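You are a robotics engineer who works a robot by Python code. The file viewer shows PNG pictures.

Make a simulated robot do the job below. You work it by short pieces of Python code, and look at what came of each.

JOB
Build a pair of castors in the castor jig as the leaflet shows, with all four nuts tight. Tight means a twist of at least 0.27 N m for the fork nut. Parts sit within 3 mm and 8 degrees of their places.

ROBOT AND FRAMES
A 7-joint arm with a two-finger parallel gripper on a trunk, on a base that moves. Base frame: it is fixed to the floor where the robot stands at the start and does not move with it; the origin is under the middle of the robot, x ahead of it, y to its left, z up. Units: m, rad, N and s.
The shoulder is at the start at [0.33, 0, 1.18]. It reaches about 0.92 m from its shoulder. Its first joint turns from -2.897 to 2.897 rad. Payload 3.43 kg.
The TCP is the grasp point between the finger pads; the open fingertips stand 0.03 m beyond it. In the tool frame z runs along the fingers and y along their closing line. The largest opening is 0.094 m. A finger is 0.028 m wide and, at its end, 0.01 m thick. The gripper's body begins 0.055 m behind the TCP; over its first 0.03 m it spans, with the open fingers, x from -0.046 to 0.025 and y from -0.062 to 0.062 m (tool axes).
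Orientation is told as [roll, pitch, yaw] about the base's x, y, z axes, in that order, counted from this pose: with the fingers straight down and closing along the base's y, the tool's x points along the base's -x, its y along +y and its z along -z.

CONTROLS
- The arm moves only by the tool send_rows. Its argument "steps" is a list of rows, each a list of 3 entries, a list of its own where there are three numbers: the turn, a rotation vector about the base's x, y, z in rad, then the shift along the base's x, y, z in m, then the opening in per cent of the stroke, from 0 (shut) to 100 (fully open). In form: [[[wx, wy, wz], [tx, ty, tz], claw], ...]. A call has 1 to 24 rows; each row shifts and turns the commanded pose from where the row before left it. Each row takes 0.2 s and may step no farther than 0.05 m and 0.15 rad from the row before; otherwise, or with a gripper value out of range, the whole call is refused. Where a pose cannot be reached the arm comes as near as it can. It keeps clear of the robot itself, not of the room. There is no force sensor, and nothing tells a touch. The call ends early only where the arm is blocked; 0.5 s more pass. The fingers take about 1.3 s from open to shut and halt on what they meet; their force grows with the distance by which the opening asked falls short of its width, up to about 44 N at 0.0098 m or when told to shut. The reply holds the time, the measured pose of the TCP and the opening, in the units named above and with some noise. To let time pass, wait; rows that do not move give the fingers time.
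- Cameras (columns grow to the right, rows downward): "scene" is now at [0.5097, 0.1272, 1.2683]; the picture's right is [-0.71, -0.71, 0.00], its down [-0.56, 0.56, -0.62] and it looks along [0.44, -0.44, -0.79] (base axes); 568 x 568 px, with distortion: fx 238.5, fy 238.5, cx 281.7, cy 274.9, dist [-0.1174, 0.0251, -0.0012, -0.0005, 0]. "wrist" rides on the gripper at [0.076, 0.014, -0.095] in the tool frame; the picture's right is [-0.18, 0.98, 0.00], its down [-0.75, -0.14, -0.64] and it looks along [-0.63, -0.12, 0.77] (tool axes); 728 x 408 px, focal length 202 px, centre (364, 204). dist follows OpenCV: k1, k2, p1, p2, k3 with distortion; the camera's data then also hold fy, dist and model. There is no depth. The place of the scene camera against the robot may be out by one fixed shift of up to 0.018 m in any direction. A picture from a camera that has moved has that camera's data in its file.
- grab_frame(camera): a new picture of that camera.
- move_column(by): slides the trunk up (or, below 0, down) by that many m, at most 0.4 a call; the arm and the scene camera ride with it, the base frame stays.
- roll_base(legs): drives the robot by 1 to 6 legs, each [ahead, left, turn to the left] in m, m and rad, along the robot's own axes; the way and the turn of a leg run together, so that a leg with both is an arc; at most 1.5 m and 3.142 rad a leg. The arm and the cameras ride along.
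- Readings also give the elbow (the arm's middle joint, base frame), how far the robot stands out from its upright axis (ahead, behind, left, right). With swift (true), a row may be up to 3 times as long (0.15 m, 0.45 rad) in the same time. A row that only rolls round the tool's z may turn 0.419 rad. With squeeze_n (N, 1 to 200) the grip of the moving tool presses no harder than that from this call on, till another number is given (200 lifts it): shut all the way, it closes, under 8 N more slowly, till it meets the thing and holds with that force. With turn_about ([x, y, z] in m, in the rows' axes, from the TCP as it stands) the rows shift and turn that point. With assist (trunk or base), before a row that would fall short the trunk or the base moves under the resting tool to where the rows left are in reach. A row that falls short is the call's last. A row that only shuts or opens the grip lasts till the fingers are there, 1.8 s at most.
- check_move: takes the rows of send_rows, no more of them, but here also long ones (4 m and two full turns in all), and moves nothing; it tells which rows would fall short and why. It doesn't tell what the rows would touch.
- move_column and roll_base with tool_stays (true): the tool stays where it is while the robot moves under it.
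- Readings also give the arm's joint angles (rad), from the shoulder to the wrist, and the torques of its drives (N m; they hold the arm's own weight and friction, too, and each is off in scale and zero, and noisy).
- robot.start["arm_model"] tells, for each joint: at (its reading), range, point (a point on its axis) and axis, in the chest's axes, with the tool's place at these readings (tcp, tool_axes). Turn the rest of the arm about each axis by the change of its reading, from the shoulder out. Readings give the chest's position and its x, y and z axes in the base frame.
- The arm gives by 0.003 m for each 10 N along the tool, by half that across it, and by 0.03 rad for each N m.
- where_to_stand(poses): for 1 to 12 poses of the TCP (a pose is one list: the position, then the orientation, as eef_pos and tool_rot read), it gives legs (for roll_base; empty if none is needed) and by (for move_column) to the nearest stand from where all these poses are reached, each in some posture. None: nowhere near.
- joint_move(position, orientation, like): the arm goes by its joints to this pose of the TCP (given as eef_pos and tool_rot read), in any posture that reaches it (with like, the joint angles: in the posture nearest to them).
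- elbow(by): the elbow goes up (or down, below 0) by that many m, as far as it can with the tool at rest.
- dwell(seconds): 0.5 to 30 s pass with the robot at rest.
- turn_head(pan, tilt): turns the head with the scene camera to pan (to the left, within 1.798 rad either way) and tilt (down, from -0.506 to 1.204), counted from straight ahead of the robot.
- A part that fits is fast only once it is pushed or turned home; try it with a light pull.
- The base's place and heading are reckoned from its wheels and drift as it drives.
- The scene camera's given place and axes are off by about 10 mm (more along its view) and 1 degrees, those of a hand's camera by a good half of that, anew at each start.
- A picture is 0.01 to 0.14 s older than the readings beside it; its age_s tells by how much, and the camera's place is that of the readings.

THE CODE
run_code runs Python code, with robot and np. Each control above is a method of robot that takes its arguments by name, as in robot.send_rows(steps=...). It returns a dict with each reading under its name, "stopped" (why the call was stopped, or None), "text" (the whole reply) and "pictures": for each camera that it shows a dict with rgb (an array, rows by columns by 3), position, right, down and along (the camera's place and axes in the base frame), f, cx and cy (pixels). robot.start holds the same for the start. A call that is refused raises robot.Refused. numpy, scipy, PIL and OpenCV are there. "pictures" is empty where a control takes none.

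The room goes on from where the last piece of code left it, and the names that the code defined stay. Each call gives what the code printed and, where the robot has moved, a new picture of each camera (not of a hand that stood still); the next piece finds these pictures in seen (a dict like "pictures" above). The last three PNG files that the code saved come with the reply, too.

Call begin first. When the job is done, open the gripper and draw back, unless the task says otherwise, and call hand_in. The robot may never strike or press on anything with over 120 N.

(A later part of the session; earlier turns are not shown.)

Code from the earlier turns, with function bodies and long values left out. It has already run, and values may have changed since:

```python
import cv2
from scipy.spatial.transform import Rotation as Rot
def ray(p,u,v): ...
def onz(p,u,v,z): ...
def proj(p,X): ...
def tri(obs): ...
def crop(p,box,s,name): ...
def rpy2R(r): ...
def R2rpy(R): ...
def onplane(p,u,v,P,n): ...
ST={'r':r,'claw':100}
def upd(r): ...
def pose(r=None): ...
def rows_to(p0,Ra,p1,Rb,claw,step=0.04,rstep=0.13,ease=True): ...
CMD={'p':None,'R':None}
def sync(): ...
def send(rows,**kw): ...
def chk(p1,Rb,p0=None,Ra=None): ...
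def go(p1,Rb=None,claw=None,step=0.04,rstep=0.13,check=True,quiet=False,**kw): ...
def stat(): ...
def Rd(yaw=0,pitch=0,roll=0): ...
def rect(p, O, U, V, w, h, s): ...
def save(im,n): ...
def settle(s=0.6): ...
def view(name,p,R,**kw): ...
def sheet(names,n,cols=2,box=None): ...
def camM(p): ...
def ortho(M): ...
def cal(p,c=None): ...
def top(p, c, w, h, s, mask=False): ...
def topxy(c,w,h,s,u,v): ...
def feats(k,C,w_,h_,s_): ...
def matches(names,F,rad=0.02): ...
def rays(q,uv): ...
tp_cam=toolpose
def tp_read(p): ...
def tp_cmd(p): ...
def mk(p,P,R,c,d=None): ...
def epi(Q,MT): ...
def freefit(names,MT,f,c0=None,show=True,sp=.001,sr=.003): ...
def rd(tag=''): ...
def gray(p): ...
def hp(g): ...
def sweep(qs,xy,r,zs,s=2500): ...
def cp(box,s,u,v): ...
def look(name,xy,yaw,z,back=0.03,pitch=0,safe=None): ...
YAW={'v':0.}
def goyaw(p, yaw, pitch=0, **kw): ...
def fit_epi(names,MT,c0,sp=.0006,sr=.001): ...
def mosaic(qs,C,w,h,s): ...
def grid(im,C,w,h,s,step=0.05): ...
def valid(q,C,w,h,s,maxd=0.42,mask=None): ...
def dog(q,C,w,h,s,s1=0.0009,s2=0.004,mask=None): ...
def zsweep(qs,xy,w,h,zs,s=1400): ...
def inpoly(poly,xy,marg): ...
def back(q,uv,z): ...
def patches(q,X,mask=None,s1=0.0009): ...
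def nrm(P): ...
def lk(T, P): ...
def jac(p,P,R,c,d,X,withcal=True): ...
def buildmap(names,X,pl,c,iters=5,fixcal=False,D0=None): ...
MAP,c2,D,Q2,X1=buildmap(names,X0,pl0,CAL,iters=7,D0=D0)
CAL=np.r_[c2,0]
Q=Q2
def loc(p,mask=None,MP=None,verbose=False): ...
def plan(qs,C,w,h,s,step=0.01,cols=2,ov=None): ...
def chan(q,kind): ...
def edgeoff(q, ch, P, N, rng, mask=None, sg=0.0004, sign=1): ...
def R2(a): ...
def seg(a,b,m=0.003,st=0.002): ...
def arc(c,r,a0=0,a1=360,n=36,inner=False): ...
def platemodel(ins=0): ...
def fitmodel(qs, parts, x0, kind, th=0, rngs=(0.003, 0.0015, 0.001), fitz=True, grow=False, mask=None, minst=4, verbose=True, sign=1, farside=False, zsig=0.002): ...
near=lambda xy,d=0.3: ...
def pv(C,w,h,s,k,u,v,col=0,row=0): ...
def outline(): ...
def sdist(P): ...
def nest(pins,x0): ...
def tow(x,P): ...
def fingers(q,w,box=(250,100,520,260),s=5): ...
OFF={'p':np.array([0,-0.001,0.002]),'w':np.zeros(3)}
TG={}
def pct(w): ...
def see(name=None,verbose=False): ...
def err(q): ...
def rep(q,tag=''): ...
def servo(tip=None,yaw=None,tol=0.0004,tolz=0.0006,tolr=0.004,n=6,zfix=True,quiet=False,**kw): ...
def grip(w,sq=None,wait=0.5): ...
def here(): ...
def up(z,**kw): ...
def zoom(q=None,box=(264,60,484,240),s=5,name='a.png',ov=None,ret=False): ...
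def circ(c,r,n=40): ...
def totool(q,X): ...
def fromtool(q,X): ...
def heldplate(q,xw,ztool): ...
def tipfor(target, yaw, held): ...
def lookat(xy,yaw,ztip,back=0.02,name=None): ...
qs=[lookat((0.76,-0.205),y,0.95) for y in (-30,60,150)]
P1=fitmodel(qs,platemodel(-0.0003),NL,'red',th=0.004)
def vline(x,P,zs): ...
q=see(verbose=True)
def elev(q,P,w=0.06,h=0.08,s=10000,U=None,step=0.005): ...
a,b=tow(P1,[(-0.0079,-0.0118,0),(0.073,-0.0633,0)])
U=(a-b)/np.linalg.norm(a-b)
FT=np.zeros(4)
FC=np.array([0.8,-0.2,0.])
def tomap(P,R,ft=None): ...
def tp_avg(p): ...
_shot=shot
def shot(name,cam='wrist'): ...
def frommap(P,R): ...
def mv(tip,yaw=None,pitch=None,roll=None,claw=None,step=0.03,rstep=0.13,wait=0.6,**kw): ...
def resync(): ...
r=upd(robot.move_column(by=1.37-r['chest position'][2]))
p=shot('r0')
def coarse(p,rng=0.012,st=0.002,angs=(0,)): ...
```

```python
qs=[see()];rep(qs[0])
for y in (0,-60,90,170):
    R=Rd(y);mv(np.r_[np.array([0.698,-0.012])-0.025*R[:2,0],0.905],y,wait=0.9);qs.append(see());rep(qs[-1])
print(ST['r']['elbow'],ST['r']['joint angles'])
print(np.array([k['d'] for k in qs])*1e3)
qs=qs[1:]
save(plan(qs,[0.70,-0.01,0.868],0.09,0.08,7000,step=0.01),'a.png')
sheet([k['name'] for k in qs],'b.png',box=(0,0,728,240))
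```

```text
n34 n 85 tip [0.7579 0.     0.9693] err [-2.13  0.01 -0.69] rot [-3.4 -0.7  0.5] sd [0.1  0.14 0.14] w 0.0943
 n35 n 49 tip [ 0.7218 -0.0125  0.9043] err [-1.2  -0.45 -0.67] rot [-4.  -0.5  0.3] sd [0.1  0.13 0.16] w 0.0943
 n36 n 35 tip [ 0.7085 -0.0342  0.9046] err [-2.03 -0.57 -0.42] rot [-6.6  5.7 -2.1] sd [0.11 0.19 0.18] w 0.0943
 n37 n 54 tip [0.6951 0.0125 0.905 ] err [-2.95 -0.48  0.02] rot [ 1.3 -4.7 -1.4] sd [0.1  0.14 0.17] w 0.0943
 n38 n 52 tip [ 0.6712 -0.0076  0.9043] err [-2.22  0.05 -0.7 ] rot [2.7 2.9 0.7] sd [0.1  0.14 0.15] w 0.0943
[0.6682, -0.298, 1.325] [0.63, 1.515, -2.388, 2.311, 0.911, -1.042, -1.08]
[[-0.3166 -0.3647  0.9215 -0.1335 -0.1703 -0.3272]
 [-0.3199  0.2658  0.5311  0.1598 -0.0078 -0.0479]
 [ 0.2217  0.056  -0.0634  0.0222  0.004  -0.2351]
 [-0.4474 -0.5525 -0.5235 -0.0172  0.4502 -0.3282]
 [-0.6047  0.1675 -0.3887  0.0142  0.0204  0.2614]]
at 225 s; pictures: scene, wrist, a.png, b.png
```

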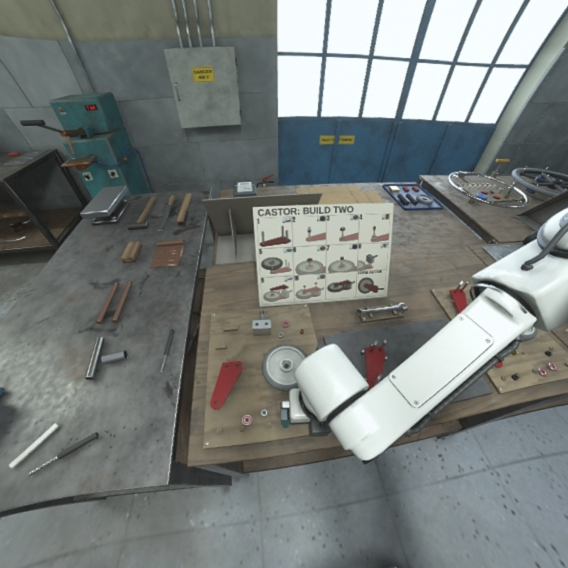

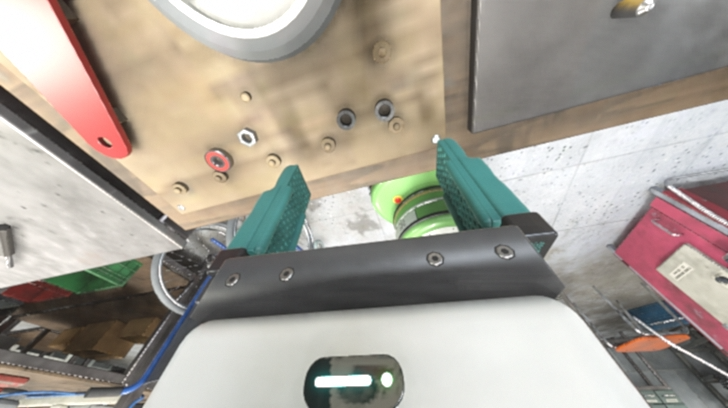

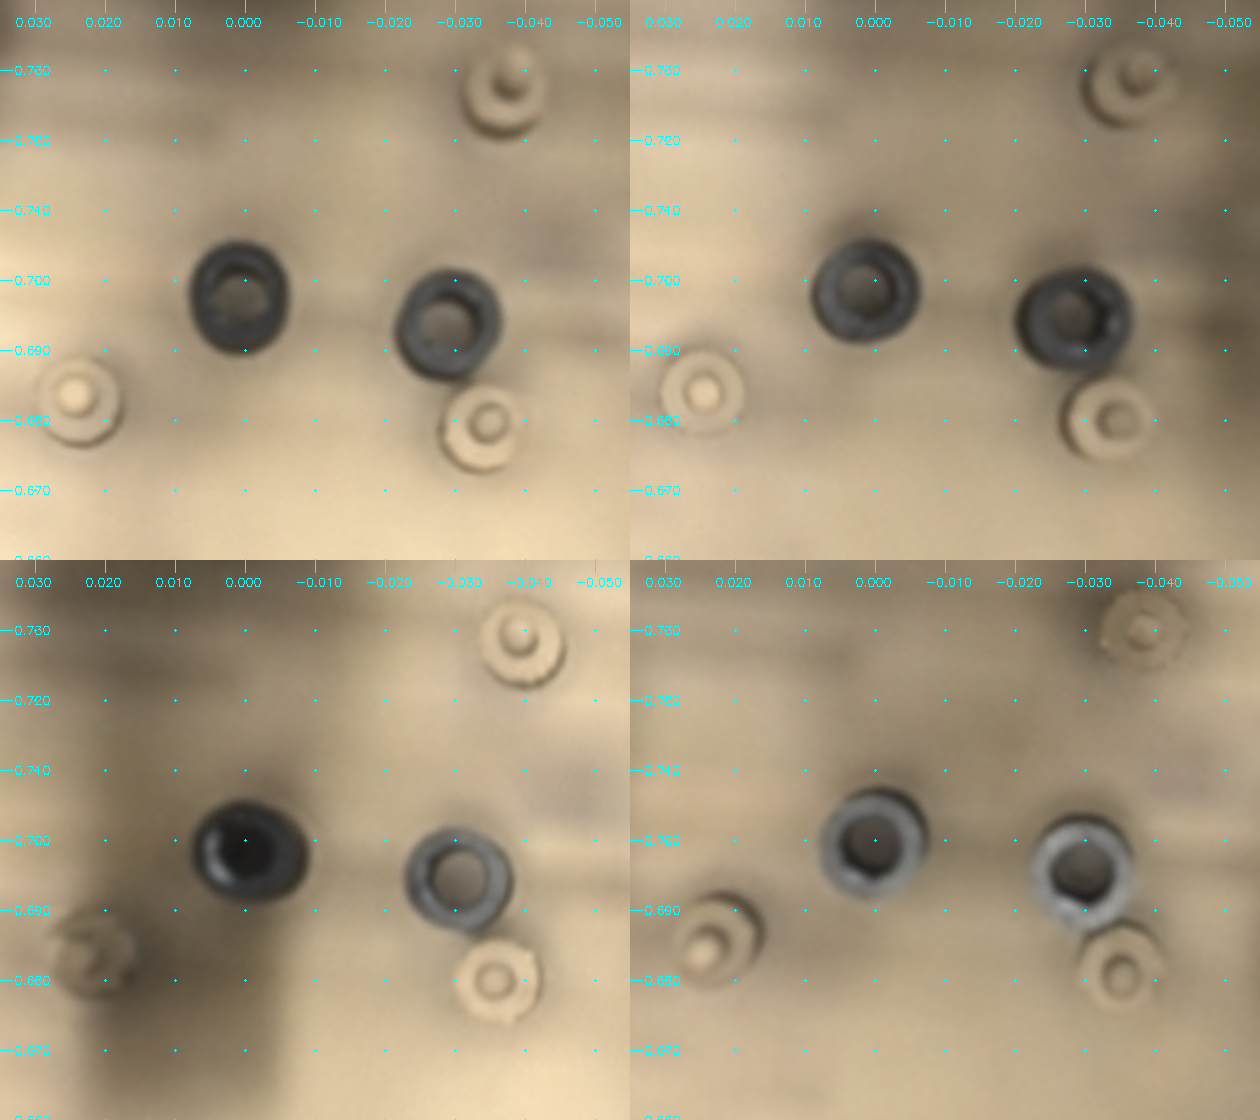

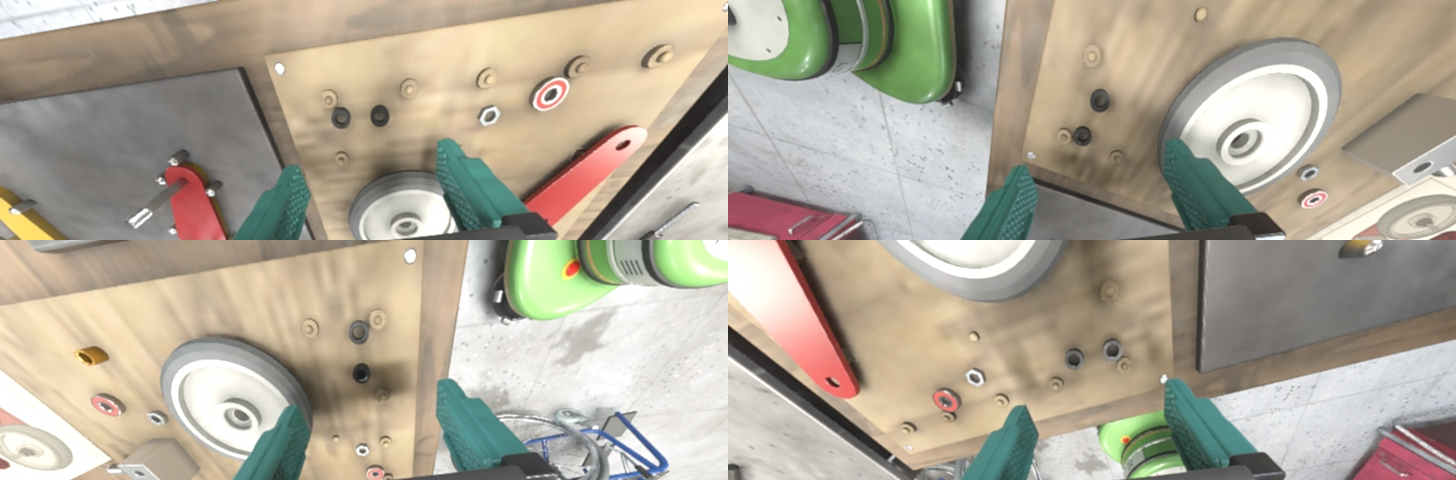

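```python
FT[:2]+=[-0.0003,-0.0001];OFF['p']=np.array([-0.002,-0.0003,-0.0005])
SA=fitmodel(qs,[arc((0,0),0.007)],[0.6987,0.0005,0.868,0],'dark',th=0.008,grow=True,rngs=(0.002,0.001))
SB=fitmodel(qs,[arc((0,0),0.007)],[0.6945,-0.0295,0.868,0],'dark',th=0.008,grow=True,rngs=(0.002,0.001))
k=Q['n37'];ims=[elev(k,[0.714,0.087,0.868],0.04,0.03,12000),elev(Q['n35'],[0.695,0.191,0.868],0.04,0.03,12000),elev(Q['n18'],[0.81,0.011,0.868],0.04,0.03,12000)]
ims2=[elev(Q['p3'],[0.6987,0.0005,0.868],0.04,0.03,12000),elev(Q['p2'],[0.6987,0.0005,0.868],0.04,0.03,12000),elev(Q['j3'],[0.684,0.0235,0.868],0.04,0.03,12000)]
save(np.vstack([np.hstack(ims),np.hstack(ims2)]),'a.png')
OBS={'pegA':(0.684,0.0235,0.0063),'pegB':(0.680,-0.0355,0.0063),'pegC':(0.7285,-0.038,0.0063),'pegD':(0.688,0.079,0.0063),'pegE':(0.692,0.14,0.007),'pegF':(0.695,0.191,0.007),'pegG':(0.74,0.066,0.004),'SA':(*SA[:2],0.007),'SB':(*SB[:2],0.007),'nut1':(0.714,0.087,0.008),'brg1':(0.706,0.128,0.011),'wheel':(0.81,0.011,0.0625),'nut2':(0.908,0.007,0.008),'brg2':(0.942,-0.014,0.011),'sleeve':(0.907,-0.056,0.006)}
def clear(name,yaw,offx,dia,opn,obs=None):
    # offx: the part's x in the tool frame
    obs=obs or OBS;c=np.array(obs[name][:2]);R=Rd(yaw)[:2,:2];best=(1,None)
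    for k,(x,y,r) in obs.items():
        if k==name: continue
        l=(np.array([x,y])-c)@R+[offx,0];dx=max(abs(l[0])-0.014,0);ay=abs(l[1]);dy=max(dia/2-ay,ay-(opn/2+0.0105),0)
        best=min(best,(round(float(np.hypot(dx,dy)-r),4),k))
    return best
for y in (-90,-75,60,75,90,105,120): print(y,[clear('SA',y,o,0.014,0.024) for o in (-0.003,0,0.003)])
```

```text
fit [0.6986 0.0008 0.8676] ang 0.00 grow 0.23 n 140 med 0.09 parts [-0.01]
fit [ 0.6946 -0.0298  0.8673] ang 0.00 grow 0.29 n 118 med 0.09 parts [-0.0]
-90 [(-0.0006, 'pegA'), (0.0024, 'pegA'), (0.0054, 'pegA')]
-75 [(0.0024, 'pegA'), (0.0054, 'pegA'), (0.0045, 'SB')]
60 [(-0.0043, 'pegA'), (-0.0048, 'pegA'), (-0.0048, 'pegA')]
75 [(0.0009, 'pegA'), (-0.0021, 'pegA'), (-0.0051, 'pegA')]
90 [(0.0054, 'pegA'), (0.0024, 'pegA'), (-0.0006, 'pegA')]
105 [(0.0045, 'SB'), (0.0054, 'pegA'), (0.0024, 'pegA')]
120 [(0.0005, 'SB'), (0.0035, 'SB'), (0.0052, 'pegA')]
at 225 s; pictures: a.png
```

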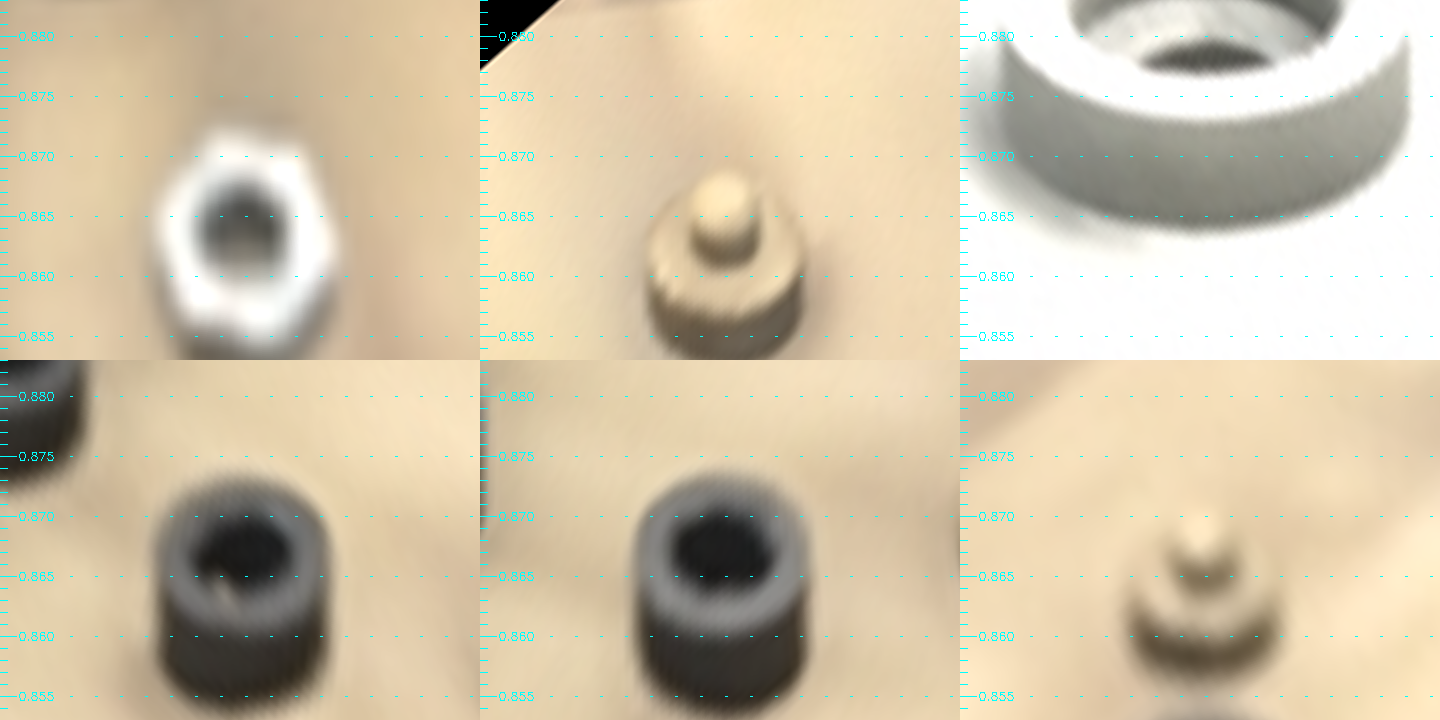

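```python
def pick(c,yaw,opn,ztip,ztop,offx=0,sq=25,zsafe=0.95,lift=0.02):
    R=Rd(yaw);g=np.array(c[:2])-offx*R[:2,0]
    if np.linalg.norm(here()[:2]-g)>0.04 and here()[2]<zsafe: up(zsafe,wait=0)
    mv(np.r_[g,max(here()[2],ztop+0.025)],yaw,claw=pct(opn),wait=0)
    servo(np.r_[g,ztop+0.02],yaw,n=3,tol=0.0006)
    q=servo(np.r_[g,ztop+0.004],yaw,n=4,tol=0.0005,step=0.01)
    mv(np.r_[g,ztip+0.001],step=0.004)
    q=servo(np.r_[g,ztip],n=3,tol=0.0007,tolz=0.0005,step=0.004)
    return q
def close_lift(sq=25,lift=0.02):
    grip(0,sq=sq);q1=see();rep(q1,'shut')
    up(here()[2]+lift,step=0.008);q2=see();rep(q2,'lifted');return q1,q2
q0=pick(SA,105,0.026,0.8612,0.8675)
zoom(q0,(320,120,430,210),8,ov=[circ(SA[:3],0.0072)])
```

```text
servo2 n41 n 23 tip [0.699  0.0008 0.8881] err [0.43 0.04 0.55] rot [-1.8  0.9  2.6] sd [0.13 0.2  0.19] w 0.0255
servo1 n43 n 17 tip [0.6984 0.0007 0.8717] err [-0.21 -0.07  0.19] rot [-2.5 -0.   3.4] sd [0.14 0.22 0.2 ] w 0.0255
servo2 n46 n 9 tip [0.6987 0.0005 0.8614] err [ 0.15 -0.29  0.19] rot [ 6.7 -0.5 -5.4] sd [0.15 0.26 0.32] w 0.0255
at 238 s; pictures: scene, wrist, a.png
```

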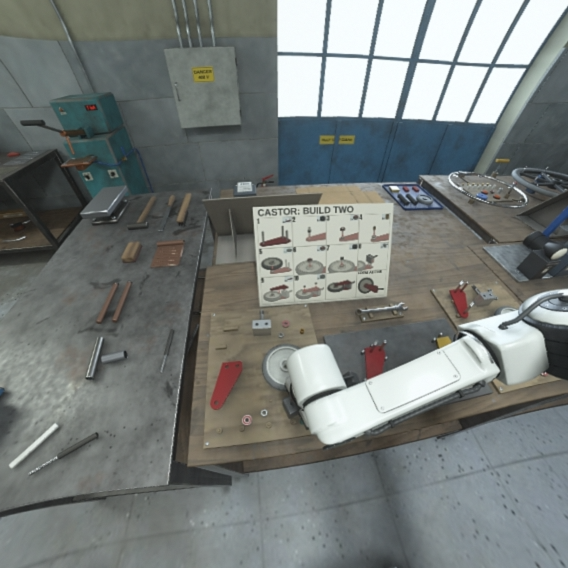

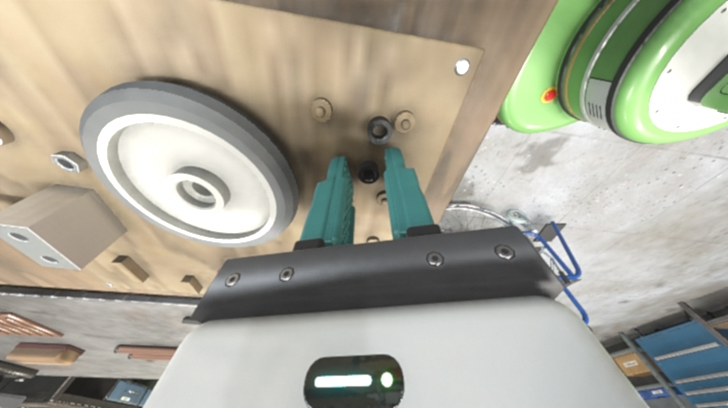

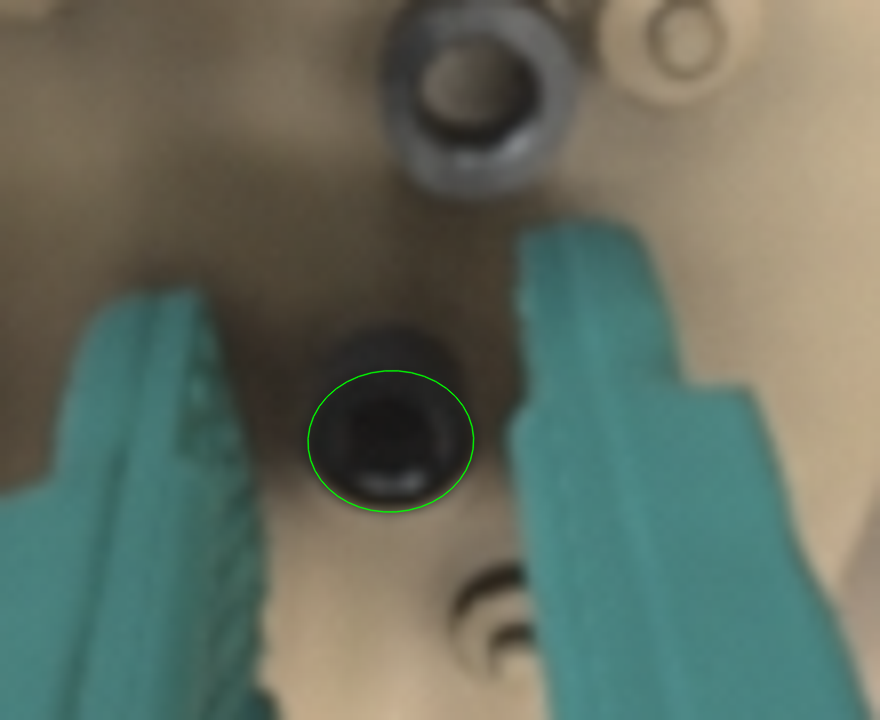

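```python
q1,q2=close_lift()
H=totool(q1,SA[:3])[0];print(H)
def heldring(q,H,r,th,kind='dark',sign=1):
    qq=dict(q);m=np.full((408,728),255,np.uint8);m[238:]=0;teal=cv2.dilate((chan(q,'teal')>10).astype(np.uint8),np.ones((3,3)));m[teal>0]=0;qq['mask']=m
    x=fitmodel([qq],[arc((0,0),r,n=60)],np.r_[fromtool(q,H)[0],0],kind,th=th,fitz=False,minst=2,rngs=(0.0015,0.001),sign=sign)
    return totool(q,x[:3])[0]
H2=heldring(q2,H,0.0072,0.008);print(H2)
def ringov(q,H,r,th,ri=0.0044): return [fromtool(q,circ(H,r)),fromtool(q,circ(H+[0,0,th],r)),fromtool(q,circ(H,ri))]
save(np.hstack([zoom(k,(335,135,405,205),10,ov=ringov(k,h,0.0072,0.008),ret=True) for k,h in ((q1,H),(q2,H2))]),'a.png')
```

```text
grip 0.0136
shut n47 n 9 tip [0.6994 0.0004 0.8616] err [ 0.81 -0.39  0.36] rot [ 6.4 -1.4 -5. ] sd [0.15 0.26 0.32] w 0.0136
lifted n48 n 21 tip [0.6991 0.0012 0.8813] err [0.5  0.43 0.14] rot [ 7.2 -0.3 -5.1] sd [0.14 0.21 0.19] w 0.0136
[-0.0006  0.0007  0.0239]
fit [0.6988 0.0016 0.8874] ang -0.00 grow -0.00 n 25 med 0.11 parts [-0.11]
[-0.0005  0.0001  0.0239]
at 242 s; pictures: scene, wrist, a.png
```

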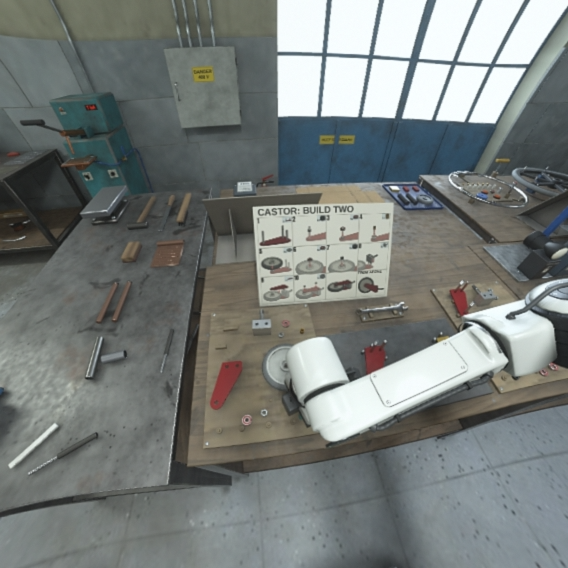

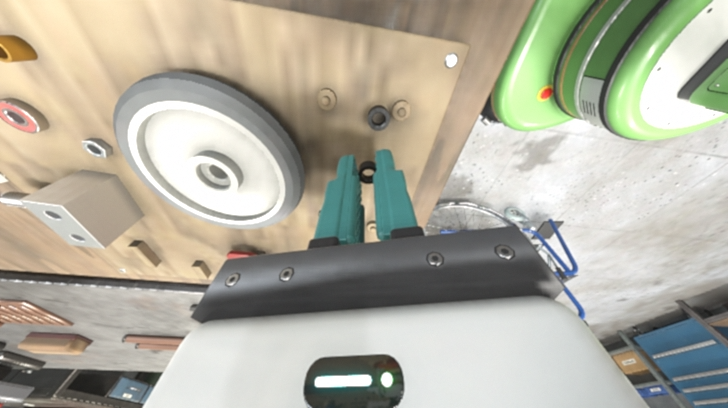

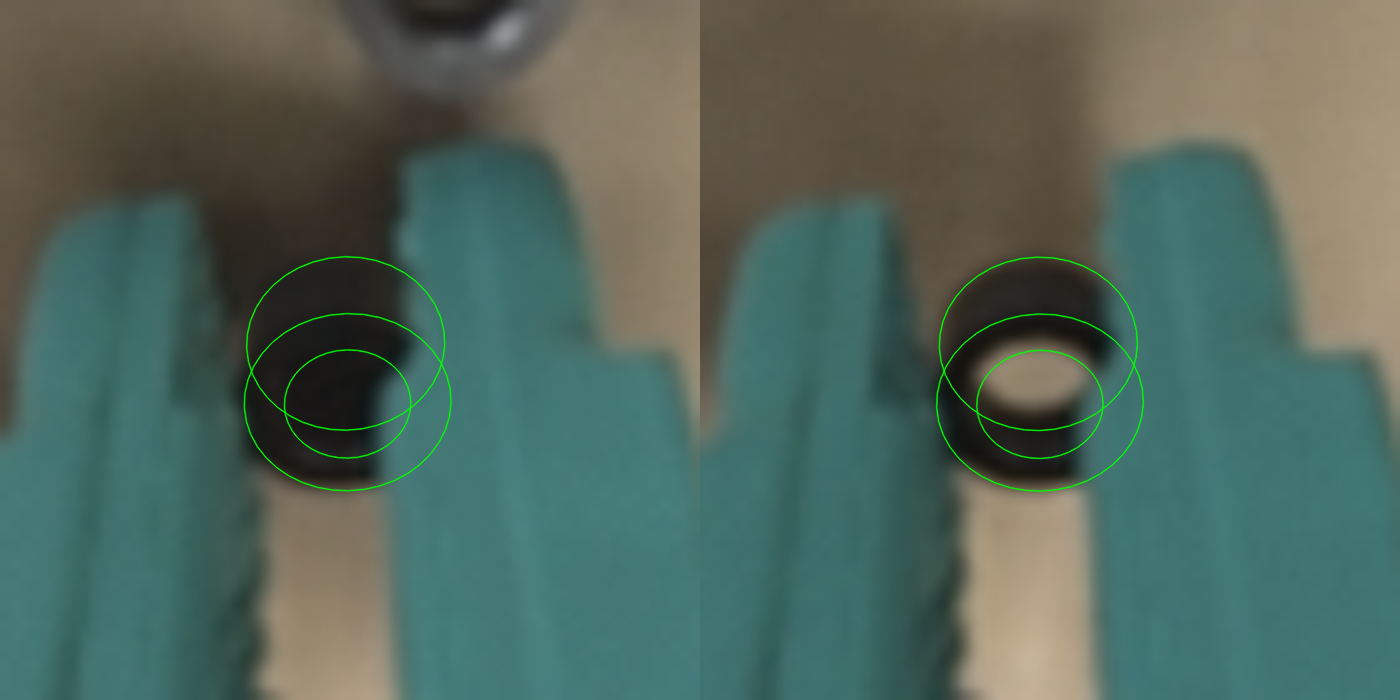

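```python
def toolpt(q,u,v,zt):
    o,d=ray(q,u,v);o=totool(q,o)[0];d=d@q['R'];return o+d*(zt-o[2])/d[2]
def lens(q,H,th,sign=1):
    uv=proj(q,fromtool(q,H+[0,0,th/2]))[0];s=8;u0,v0=int(uv[0])-10,int(uv[1])-10
    g=cv2.resize(gray(q)[v0:v0+21,u0:u0+21].astype(np.float32),None,fx=s,fy=s,interpolation=cv2.INTER_CUBIC)*sign
    c=((uv-[u0,v0]+0.5)*s-0.5).astype(int);yy,xx=np.mgrid[:g.shape[0],:g.shape[1]];rr=np.hypot(xx-c[0],yy-c[1])
    hi=g[rr<2*s].mean();lo=np.percentile(g[(rr>5*s)&(rr<8*s)],30);n,lab=cv2.connectedComponents((g>(hi+lo)/2).astype(np.uint8));m=lab==lab[c[1],c[0]]
    u,v=(xx[m].mean()+0.5)/s-0.5+u0,(yy[m].mean()+0.5)/s-0.5+v0
    P=toolpt(q,u,v,H[2]+th/2);print('lens',P,'area px',m.sum()/s/s,'w,h',np.ptp(xx[m])/s,np.ptp(yy[m])/s);return np.r_[P[:2],H[2]]
H=lens(q2,H2,0.008)
P1[2]=0.8765
AX=tow(P1,[0,0,0.057])[0];print(AX)
up(0.96)
yw=0
t=tipfor(AX+[0,0,0.008+0.014],yw,H);mv(np.r_[t[:2],0.96],yw)
q=servo(t,yw,tolr=0.003)
lens(q,H,0.008)
zoom(q,(325,110,415,200),10,ov=ringov(q,H,0.0072,0.008)+[circ(AX,0.003),circ(AX-[0,0,0.001],0.004),circ(AX-[0,0,0.057],0.0035)])
```

```text
lens [-0.0019  0.0032  0.0279] area px 143.28125 w,h 16.125 20.875
[ 0.7181 -0.1839  0.9335]
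servo5 n54 n 38 tip [ 0.7159 -0.1875  0.9495] err [-0.24 -0.35  0.08] rot [-1.1  2.7 -1.4] sd [0.18 0.3  0.33] w 0.0136
lens [-0.0027  0.0051  0.0279] area px 239.15625 w,h 19.75 20.875
at 254 s; pictures: scene, wrist, a.png
```

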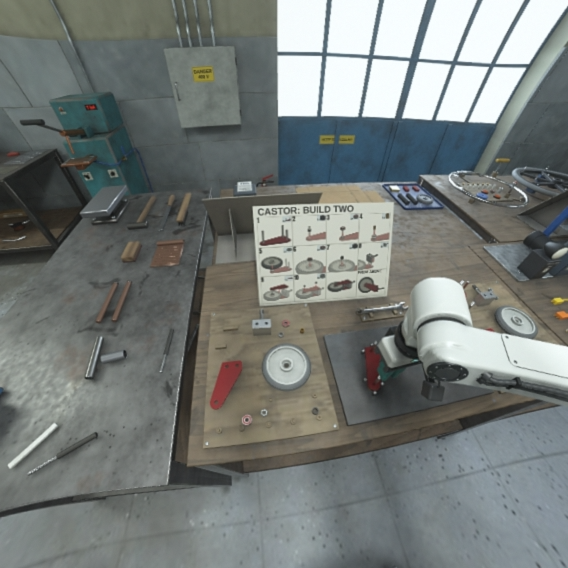

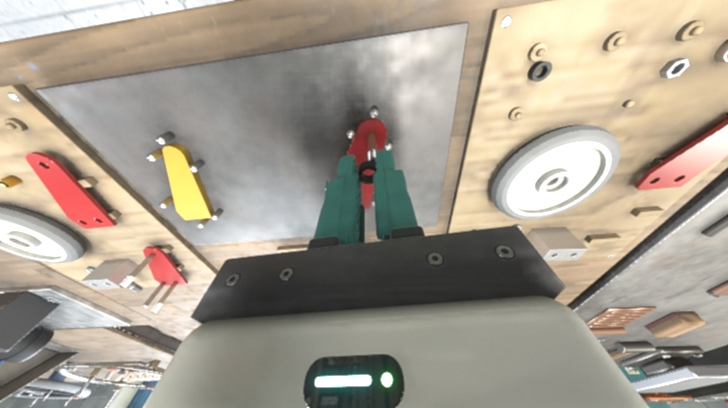

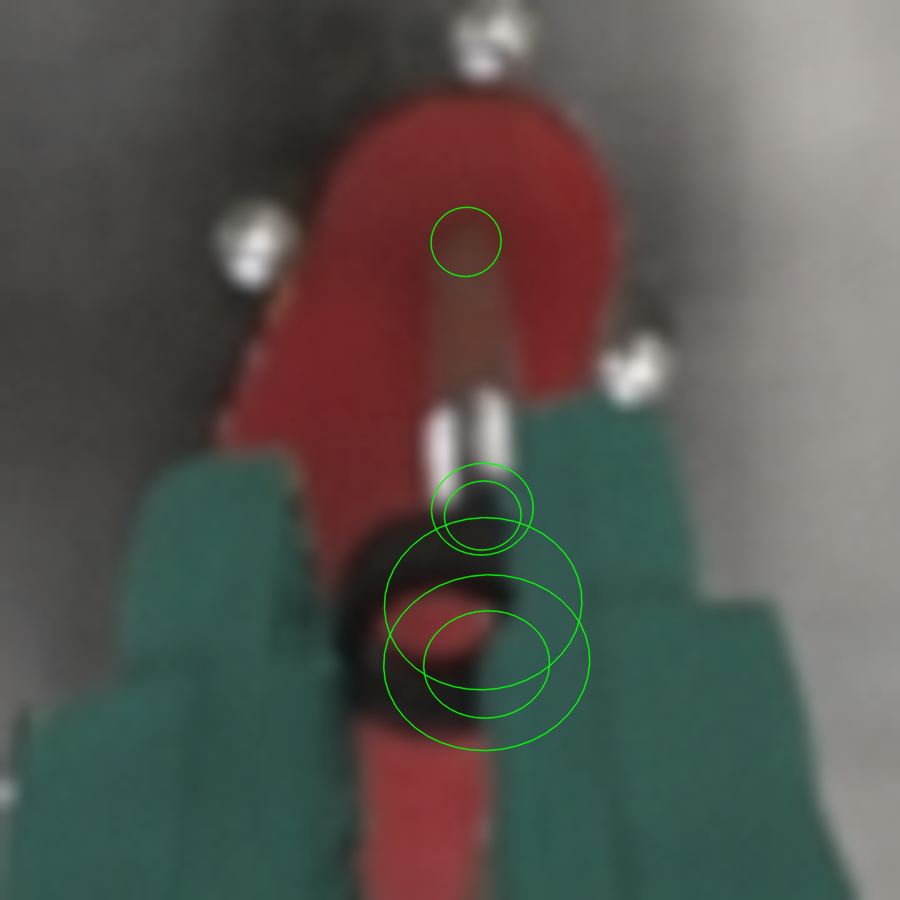

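```python
Pm=toolpt(q2,*cp((335,135),10,329,373),H2[2]+0.004);print(Pm)
H=np.array([(Pm[0]+H2[0])/2,-0.0003,H2[2]])
t=tipfor(AX+[0,0,0.008+0.016],yw,H)
q=servo(t,yw,tolr=0.004)
zoom(q,(325,110,415,200),10,ov=ringov(q,H,0.0072,0.008)+[circ(AX,0.003),circ(AX-[0,0,0.001],0.004),circ(AX-[0,0,0.057],0.0035)])
```

```text
[-0.0003 -0.0005  0.0279]
servo5 n60 n 40 tip [ 0.7184 -0.1831  0.9512] err [ 0.69  0.51 -0.21] rot [-0.8  3.5 -0.3] sd [0.18 0.3  0.33] w 0.0136
at 261 s; pictures: scene, wrist, a.png
```

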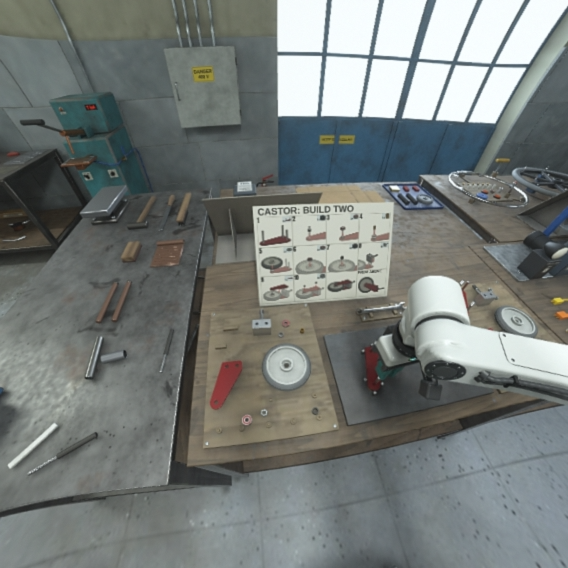

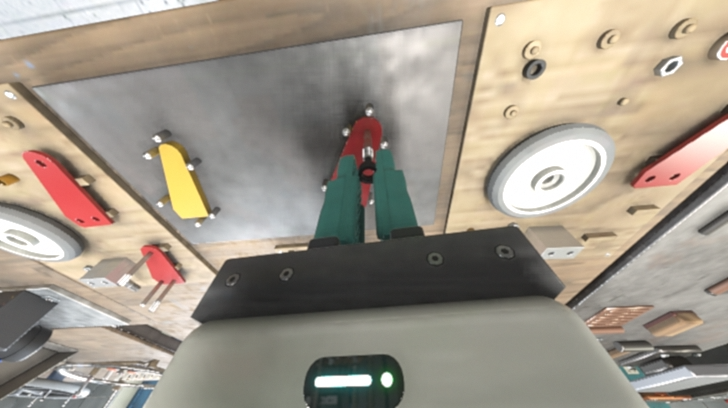

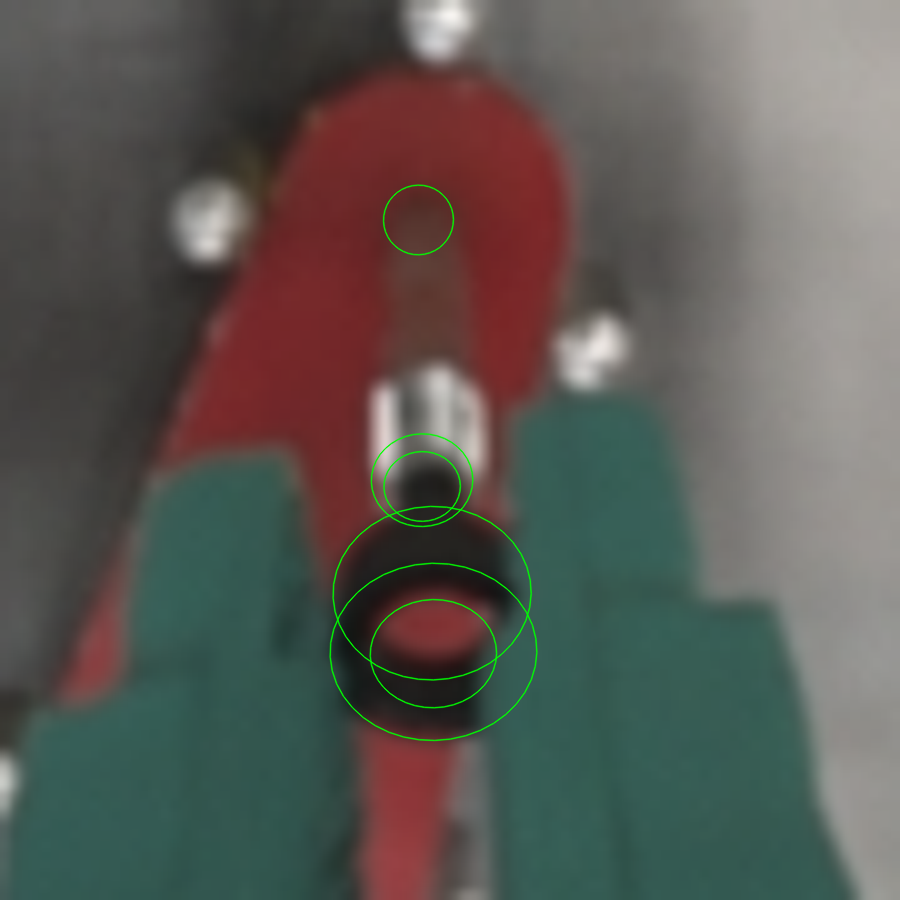

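```python
def descend(t0,dzs,lim=0.0017,step=0.002,corr=0.0):
    out=[]
    for dz in dzs:
        mv(t0+[0,0,dz],step=step,wait=0.5);q=see();rep(q,'dz %.1f'%(dz*1e3));out.append(q);e,w=err(q)
        if e[2]>lim: print('LAG');break
        if corr: OFF['p'][:2]+=corr*e[:2]
    return out
AX[1]+=0.0001
t0_=tipfor(AX+[0,0,0.008],yw,H)   # the part's underside level with the stud's tip
q=servo(t0_+[0,0,0.003],yw,step=0.005)
o=descend(t0_,[0,-0.003,-0.006,-0.010])
save(np.hstack([zoom(k,(335,125,405,200),7,ov=[circ(AX,0.003)],ret=True) for k in [q]+o[1:]]),'a.png')
```

```text
servo0 n61 n 37 tip [ 0.7175 -0.1837  0.9379] err [-0.17 -0.2  -0.49] rot [ 0.1  3.5 -1.5] sd [0.18 0.3  0.32] w 0.0136
dz 0.0 n62 n 36 tip [ 0.7177 -0.1838  0.9358] err [ 0.06 -0.33  0.39] rot [-0.7  3.7 -1.3] sd [0.18 0.3  0.32] w 0.0136
dz -3.0 n63 n 34 tip [ 0.7179 -0.1841  0.9329] err [ 0.2  -0.59  0.44] rot [-0.1  4.3 -1.7] sd [0.18 0.31 0.32] w 0.0136
dz -6.0 n64 n 34 tip [ 0.7173 -0.1838  0.9302] err [-0.33 -0.34  0.77] rot [-0.4  3.8 -1. ] sd [0.18 0.31 0.32] w 0.0136
dz -10.0 n65 n 31 tip [ 0.7179 -0.1843  0.9262] err [ 0.19 -0.82  0.77] rot [-0.4  4.2 -1. ] sd [0.18 0.32 0.32] w 0.0136
at 267 s; pictures: scene, wrist, a.png
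```

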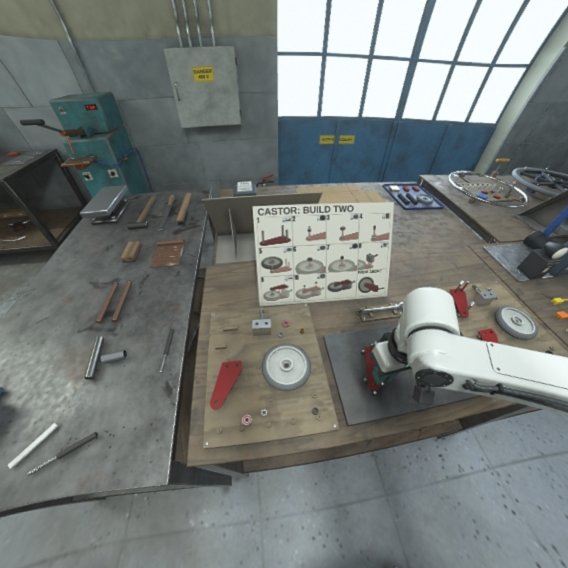

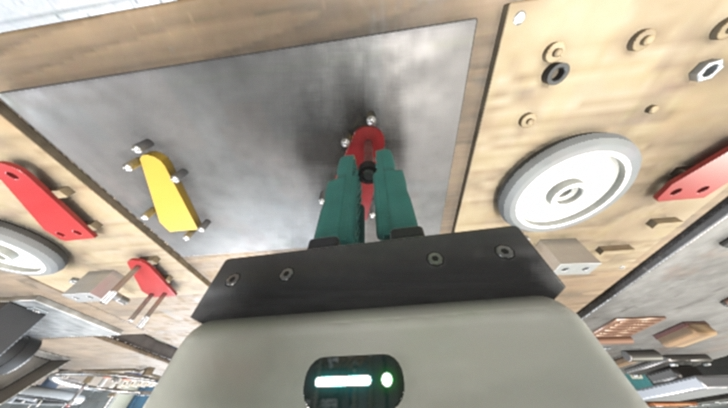

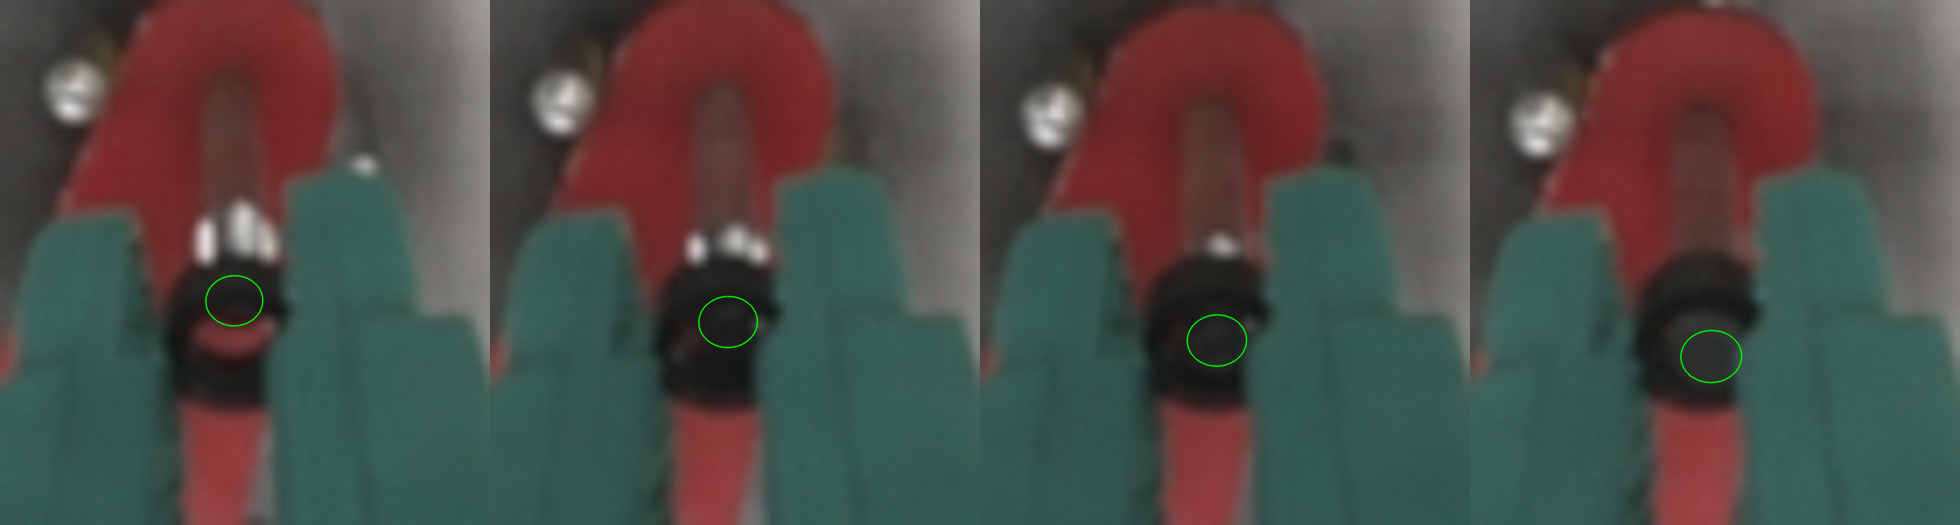

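```python
print(t0_)
o=descend(t0_,[-0.02,-0.03,-0.04,-0.048,0.8818-t0_[2]],step=0.004,corr=0.5,lim=0.002)
qa=o[-1]
grip(0.026);qb=see()
up(0.95,step=0.015);qc=see()
save(np.hstack([zoom(k,(330,105,410,215),7,ret=True) for k in (qa,qb,qc)]),'a.png')
```

```text
[ 0.7177 -0.1835  0.9354]
dz -20.0 n66 n 26 tip [ 0.7171 -0.1841  0.9159] err [-0.61 -0.65  0.45] rot [-0.7  3.  -2.3] sd [0.19 0.35 0.33] w 0.0136
dz -30.0 n67 n 18 tip [ 0.7179 -0.1835  0.9053] err [ 0.26 -0.04 -0.13] rot [ 0.2  3.3 -2. ] sd [0.2  0.37 0.35] w 0.0136
dz -40.0 n68 n 15 tip [ 0.7177 -0.1839  0.8953] err [ 0.03 -0.45 -0.11] rot [ 0.2  4.  -2.5] sd [0.22 0.38 0.39] w 0.0136
dz -48.0 n69 n 12 tip [ 0.7174 -0.1835  0.8882] err [-0.32  0.03  0.76] rot [-0.6  4.  -1.1] sd [0.23 0.4  0.4 ] w 0.0136
dz -53.6 n70 n 10 tip [ 0.7177 -0.1831  0.8824] err [0.06 0.35 0.64] rot [-0.7  3.4 -2.2] sd [0.24 0.4  0.41] w 0.0136
grip 0.0263
at 277 s; pictures: scene, wrist, a.png
```

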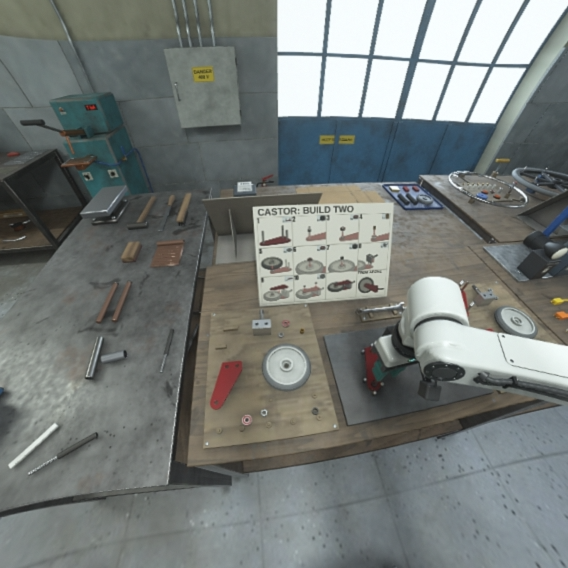

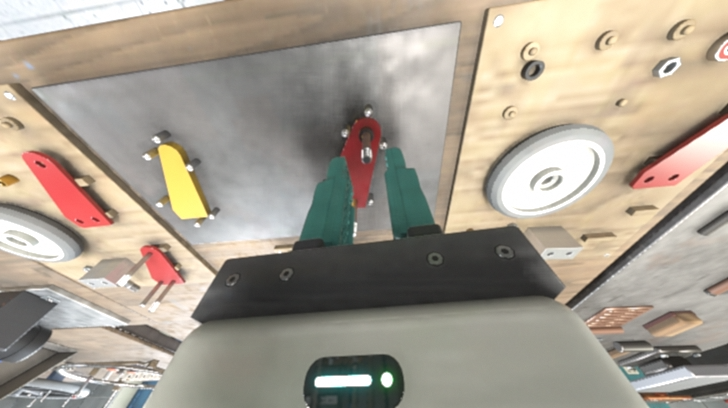

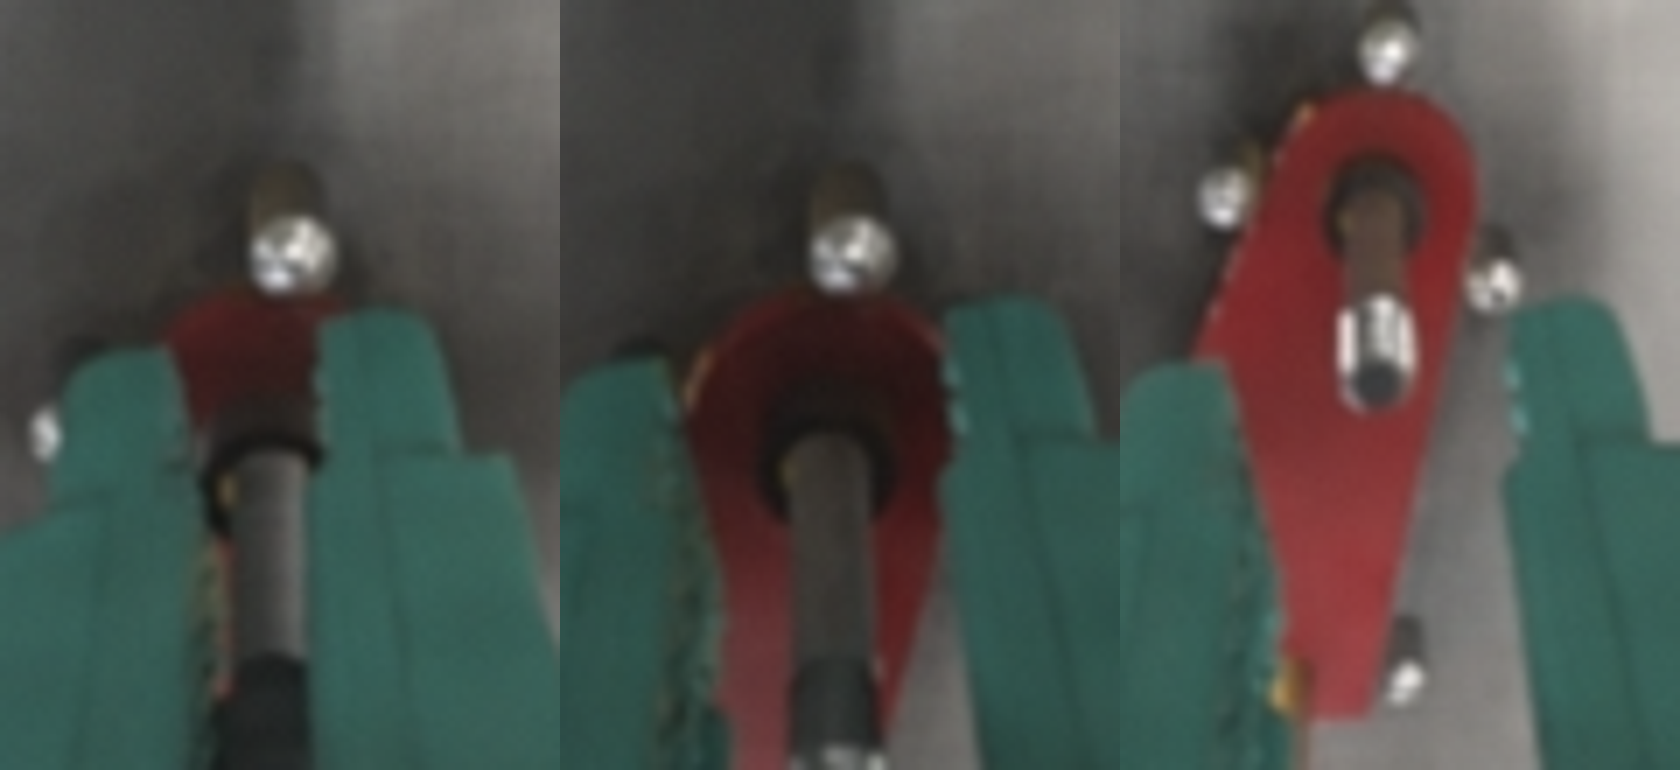

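```python
up(0.96,claw=100)
def survey(xy,yaws,z,back=0.025):
    out=[]
    for y in yaws:
        R=Rd(y);mv(np.r_[np.array(xy[:2])-back*R[:2,0],z],y,wait=0.9);out.append(see());rep(out[-1])
    return out
mv([0.92,-0.015,0.96],0,wait=0)
qf=survey((0.918,-0.02),(-50,20,90,160),0.92)
up(0.93);mv([0.72,0.11,0.93],160,wait=0)
qn=survey((0.708,0.11),(160,80,0,-60),0.905)
save(plan(qf,[0.92,-0.02,0.8665],0.10,0.08,7000,step=0.01),'a.png')
save(plan(qn,[0.708,0.11,0.8665],0.10,0.07,7000,step=0.01),'b.png')
```

```text
n73 n 88 tip [ 0.9346 -0.0395  0.9207] err [ 0.55 -0.38  0.68] rot [-1.6 10.2  3.2] sd [0.1  0.12 0.09] w 0.0939
 n74 n 85 tip [ 0.9408 -0.0109  0.9211] err [-0.65  0.54  1.12] rot [4.5 3.7 1.9] sd [0.09 0.14 0.13] w 0.0939
 n75 n 52 tip [0.9181 0.0046 0.9207] err [ 0.11 -0.41  0.68] rot [ 9.2  0.8 -0.4] sd [0.11 0.15 0.14] w 0.0939
 n76 n 52 tip [ 0.8941 -0.0122  0.9204] err [-0.41 -0.78  0.36] rot [ 9.8  9.  -0.9] sd [0.12 0.18 0.13] w 0.0939
 n77 n 17 tip [0.685  0.1182 0.9048] err [ 0.45 -0.34 -0.21] rot [10.2  9.5 -0.2] sd [0.16 0.25 0.4 ] w 0.0939
 n78 n 31 tip [0.7129 0.1345 0.9054] err [ 0.56 -0.09  0.4 ] rot [ 9.5  2.6 -1.4] sd [0.18 0.17 0.24] w 0.0939
 n79 n 74 tip [0.735  0.1107 0.9048] err [ 1.98  0.72 -0.2 ] rot [ 2.5  1.6 -0.2] sd [0.11 0.15 0.17] w 0.0939
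 n80 n 30 tip [0.7217 0.0894 0.9054] err [1.16 1.08 0.4 ] rot [2.9 3.2 5.1] sd [0.13 0.23 0.23] w 0.0939
at 310 s; pictures: scene, wrist, a.png, b.png
```

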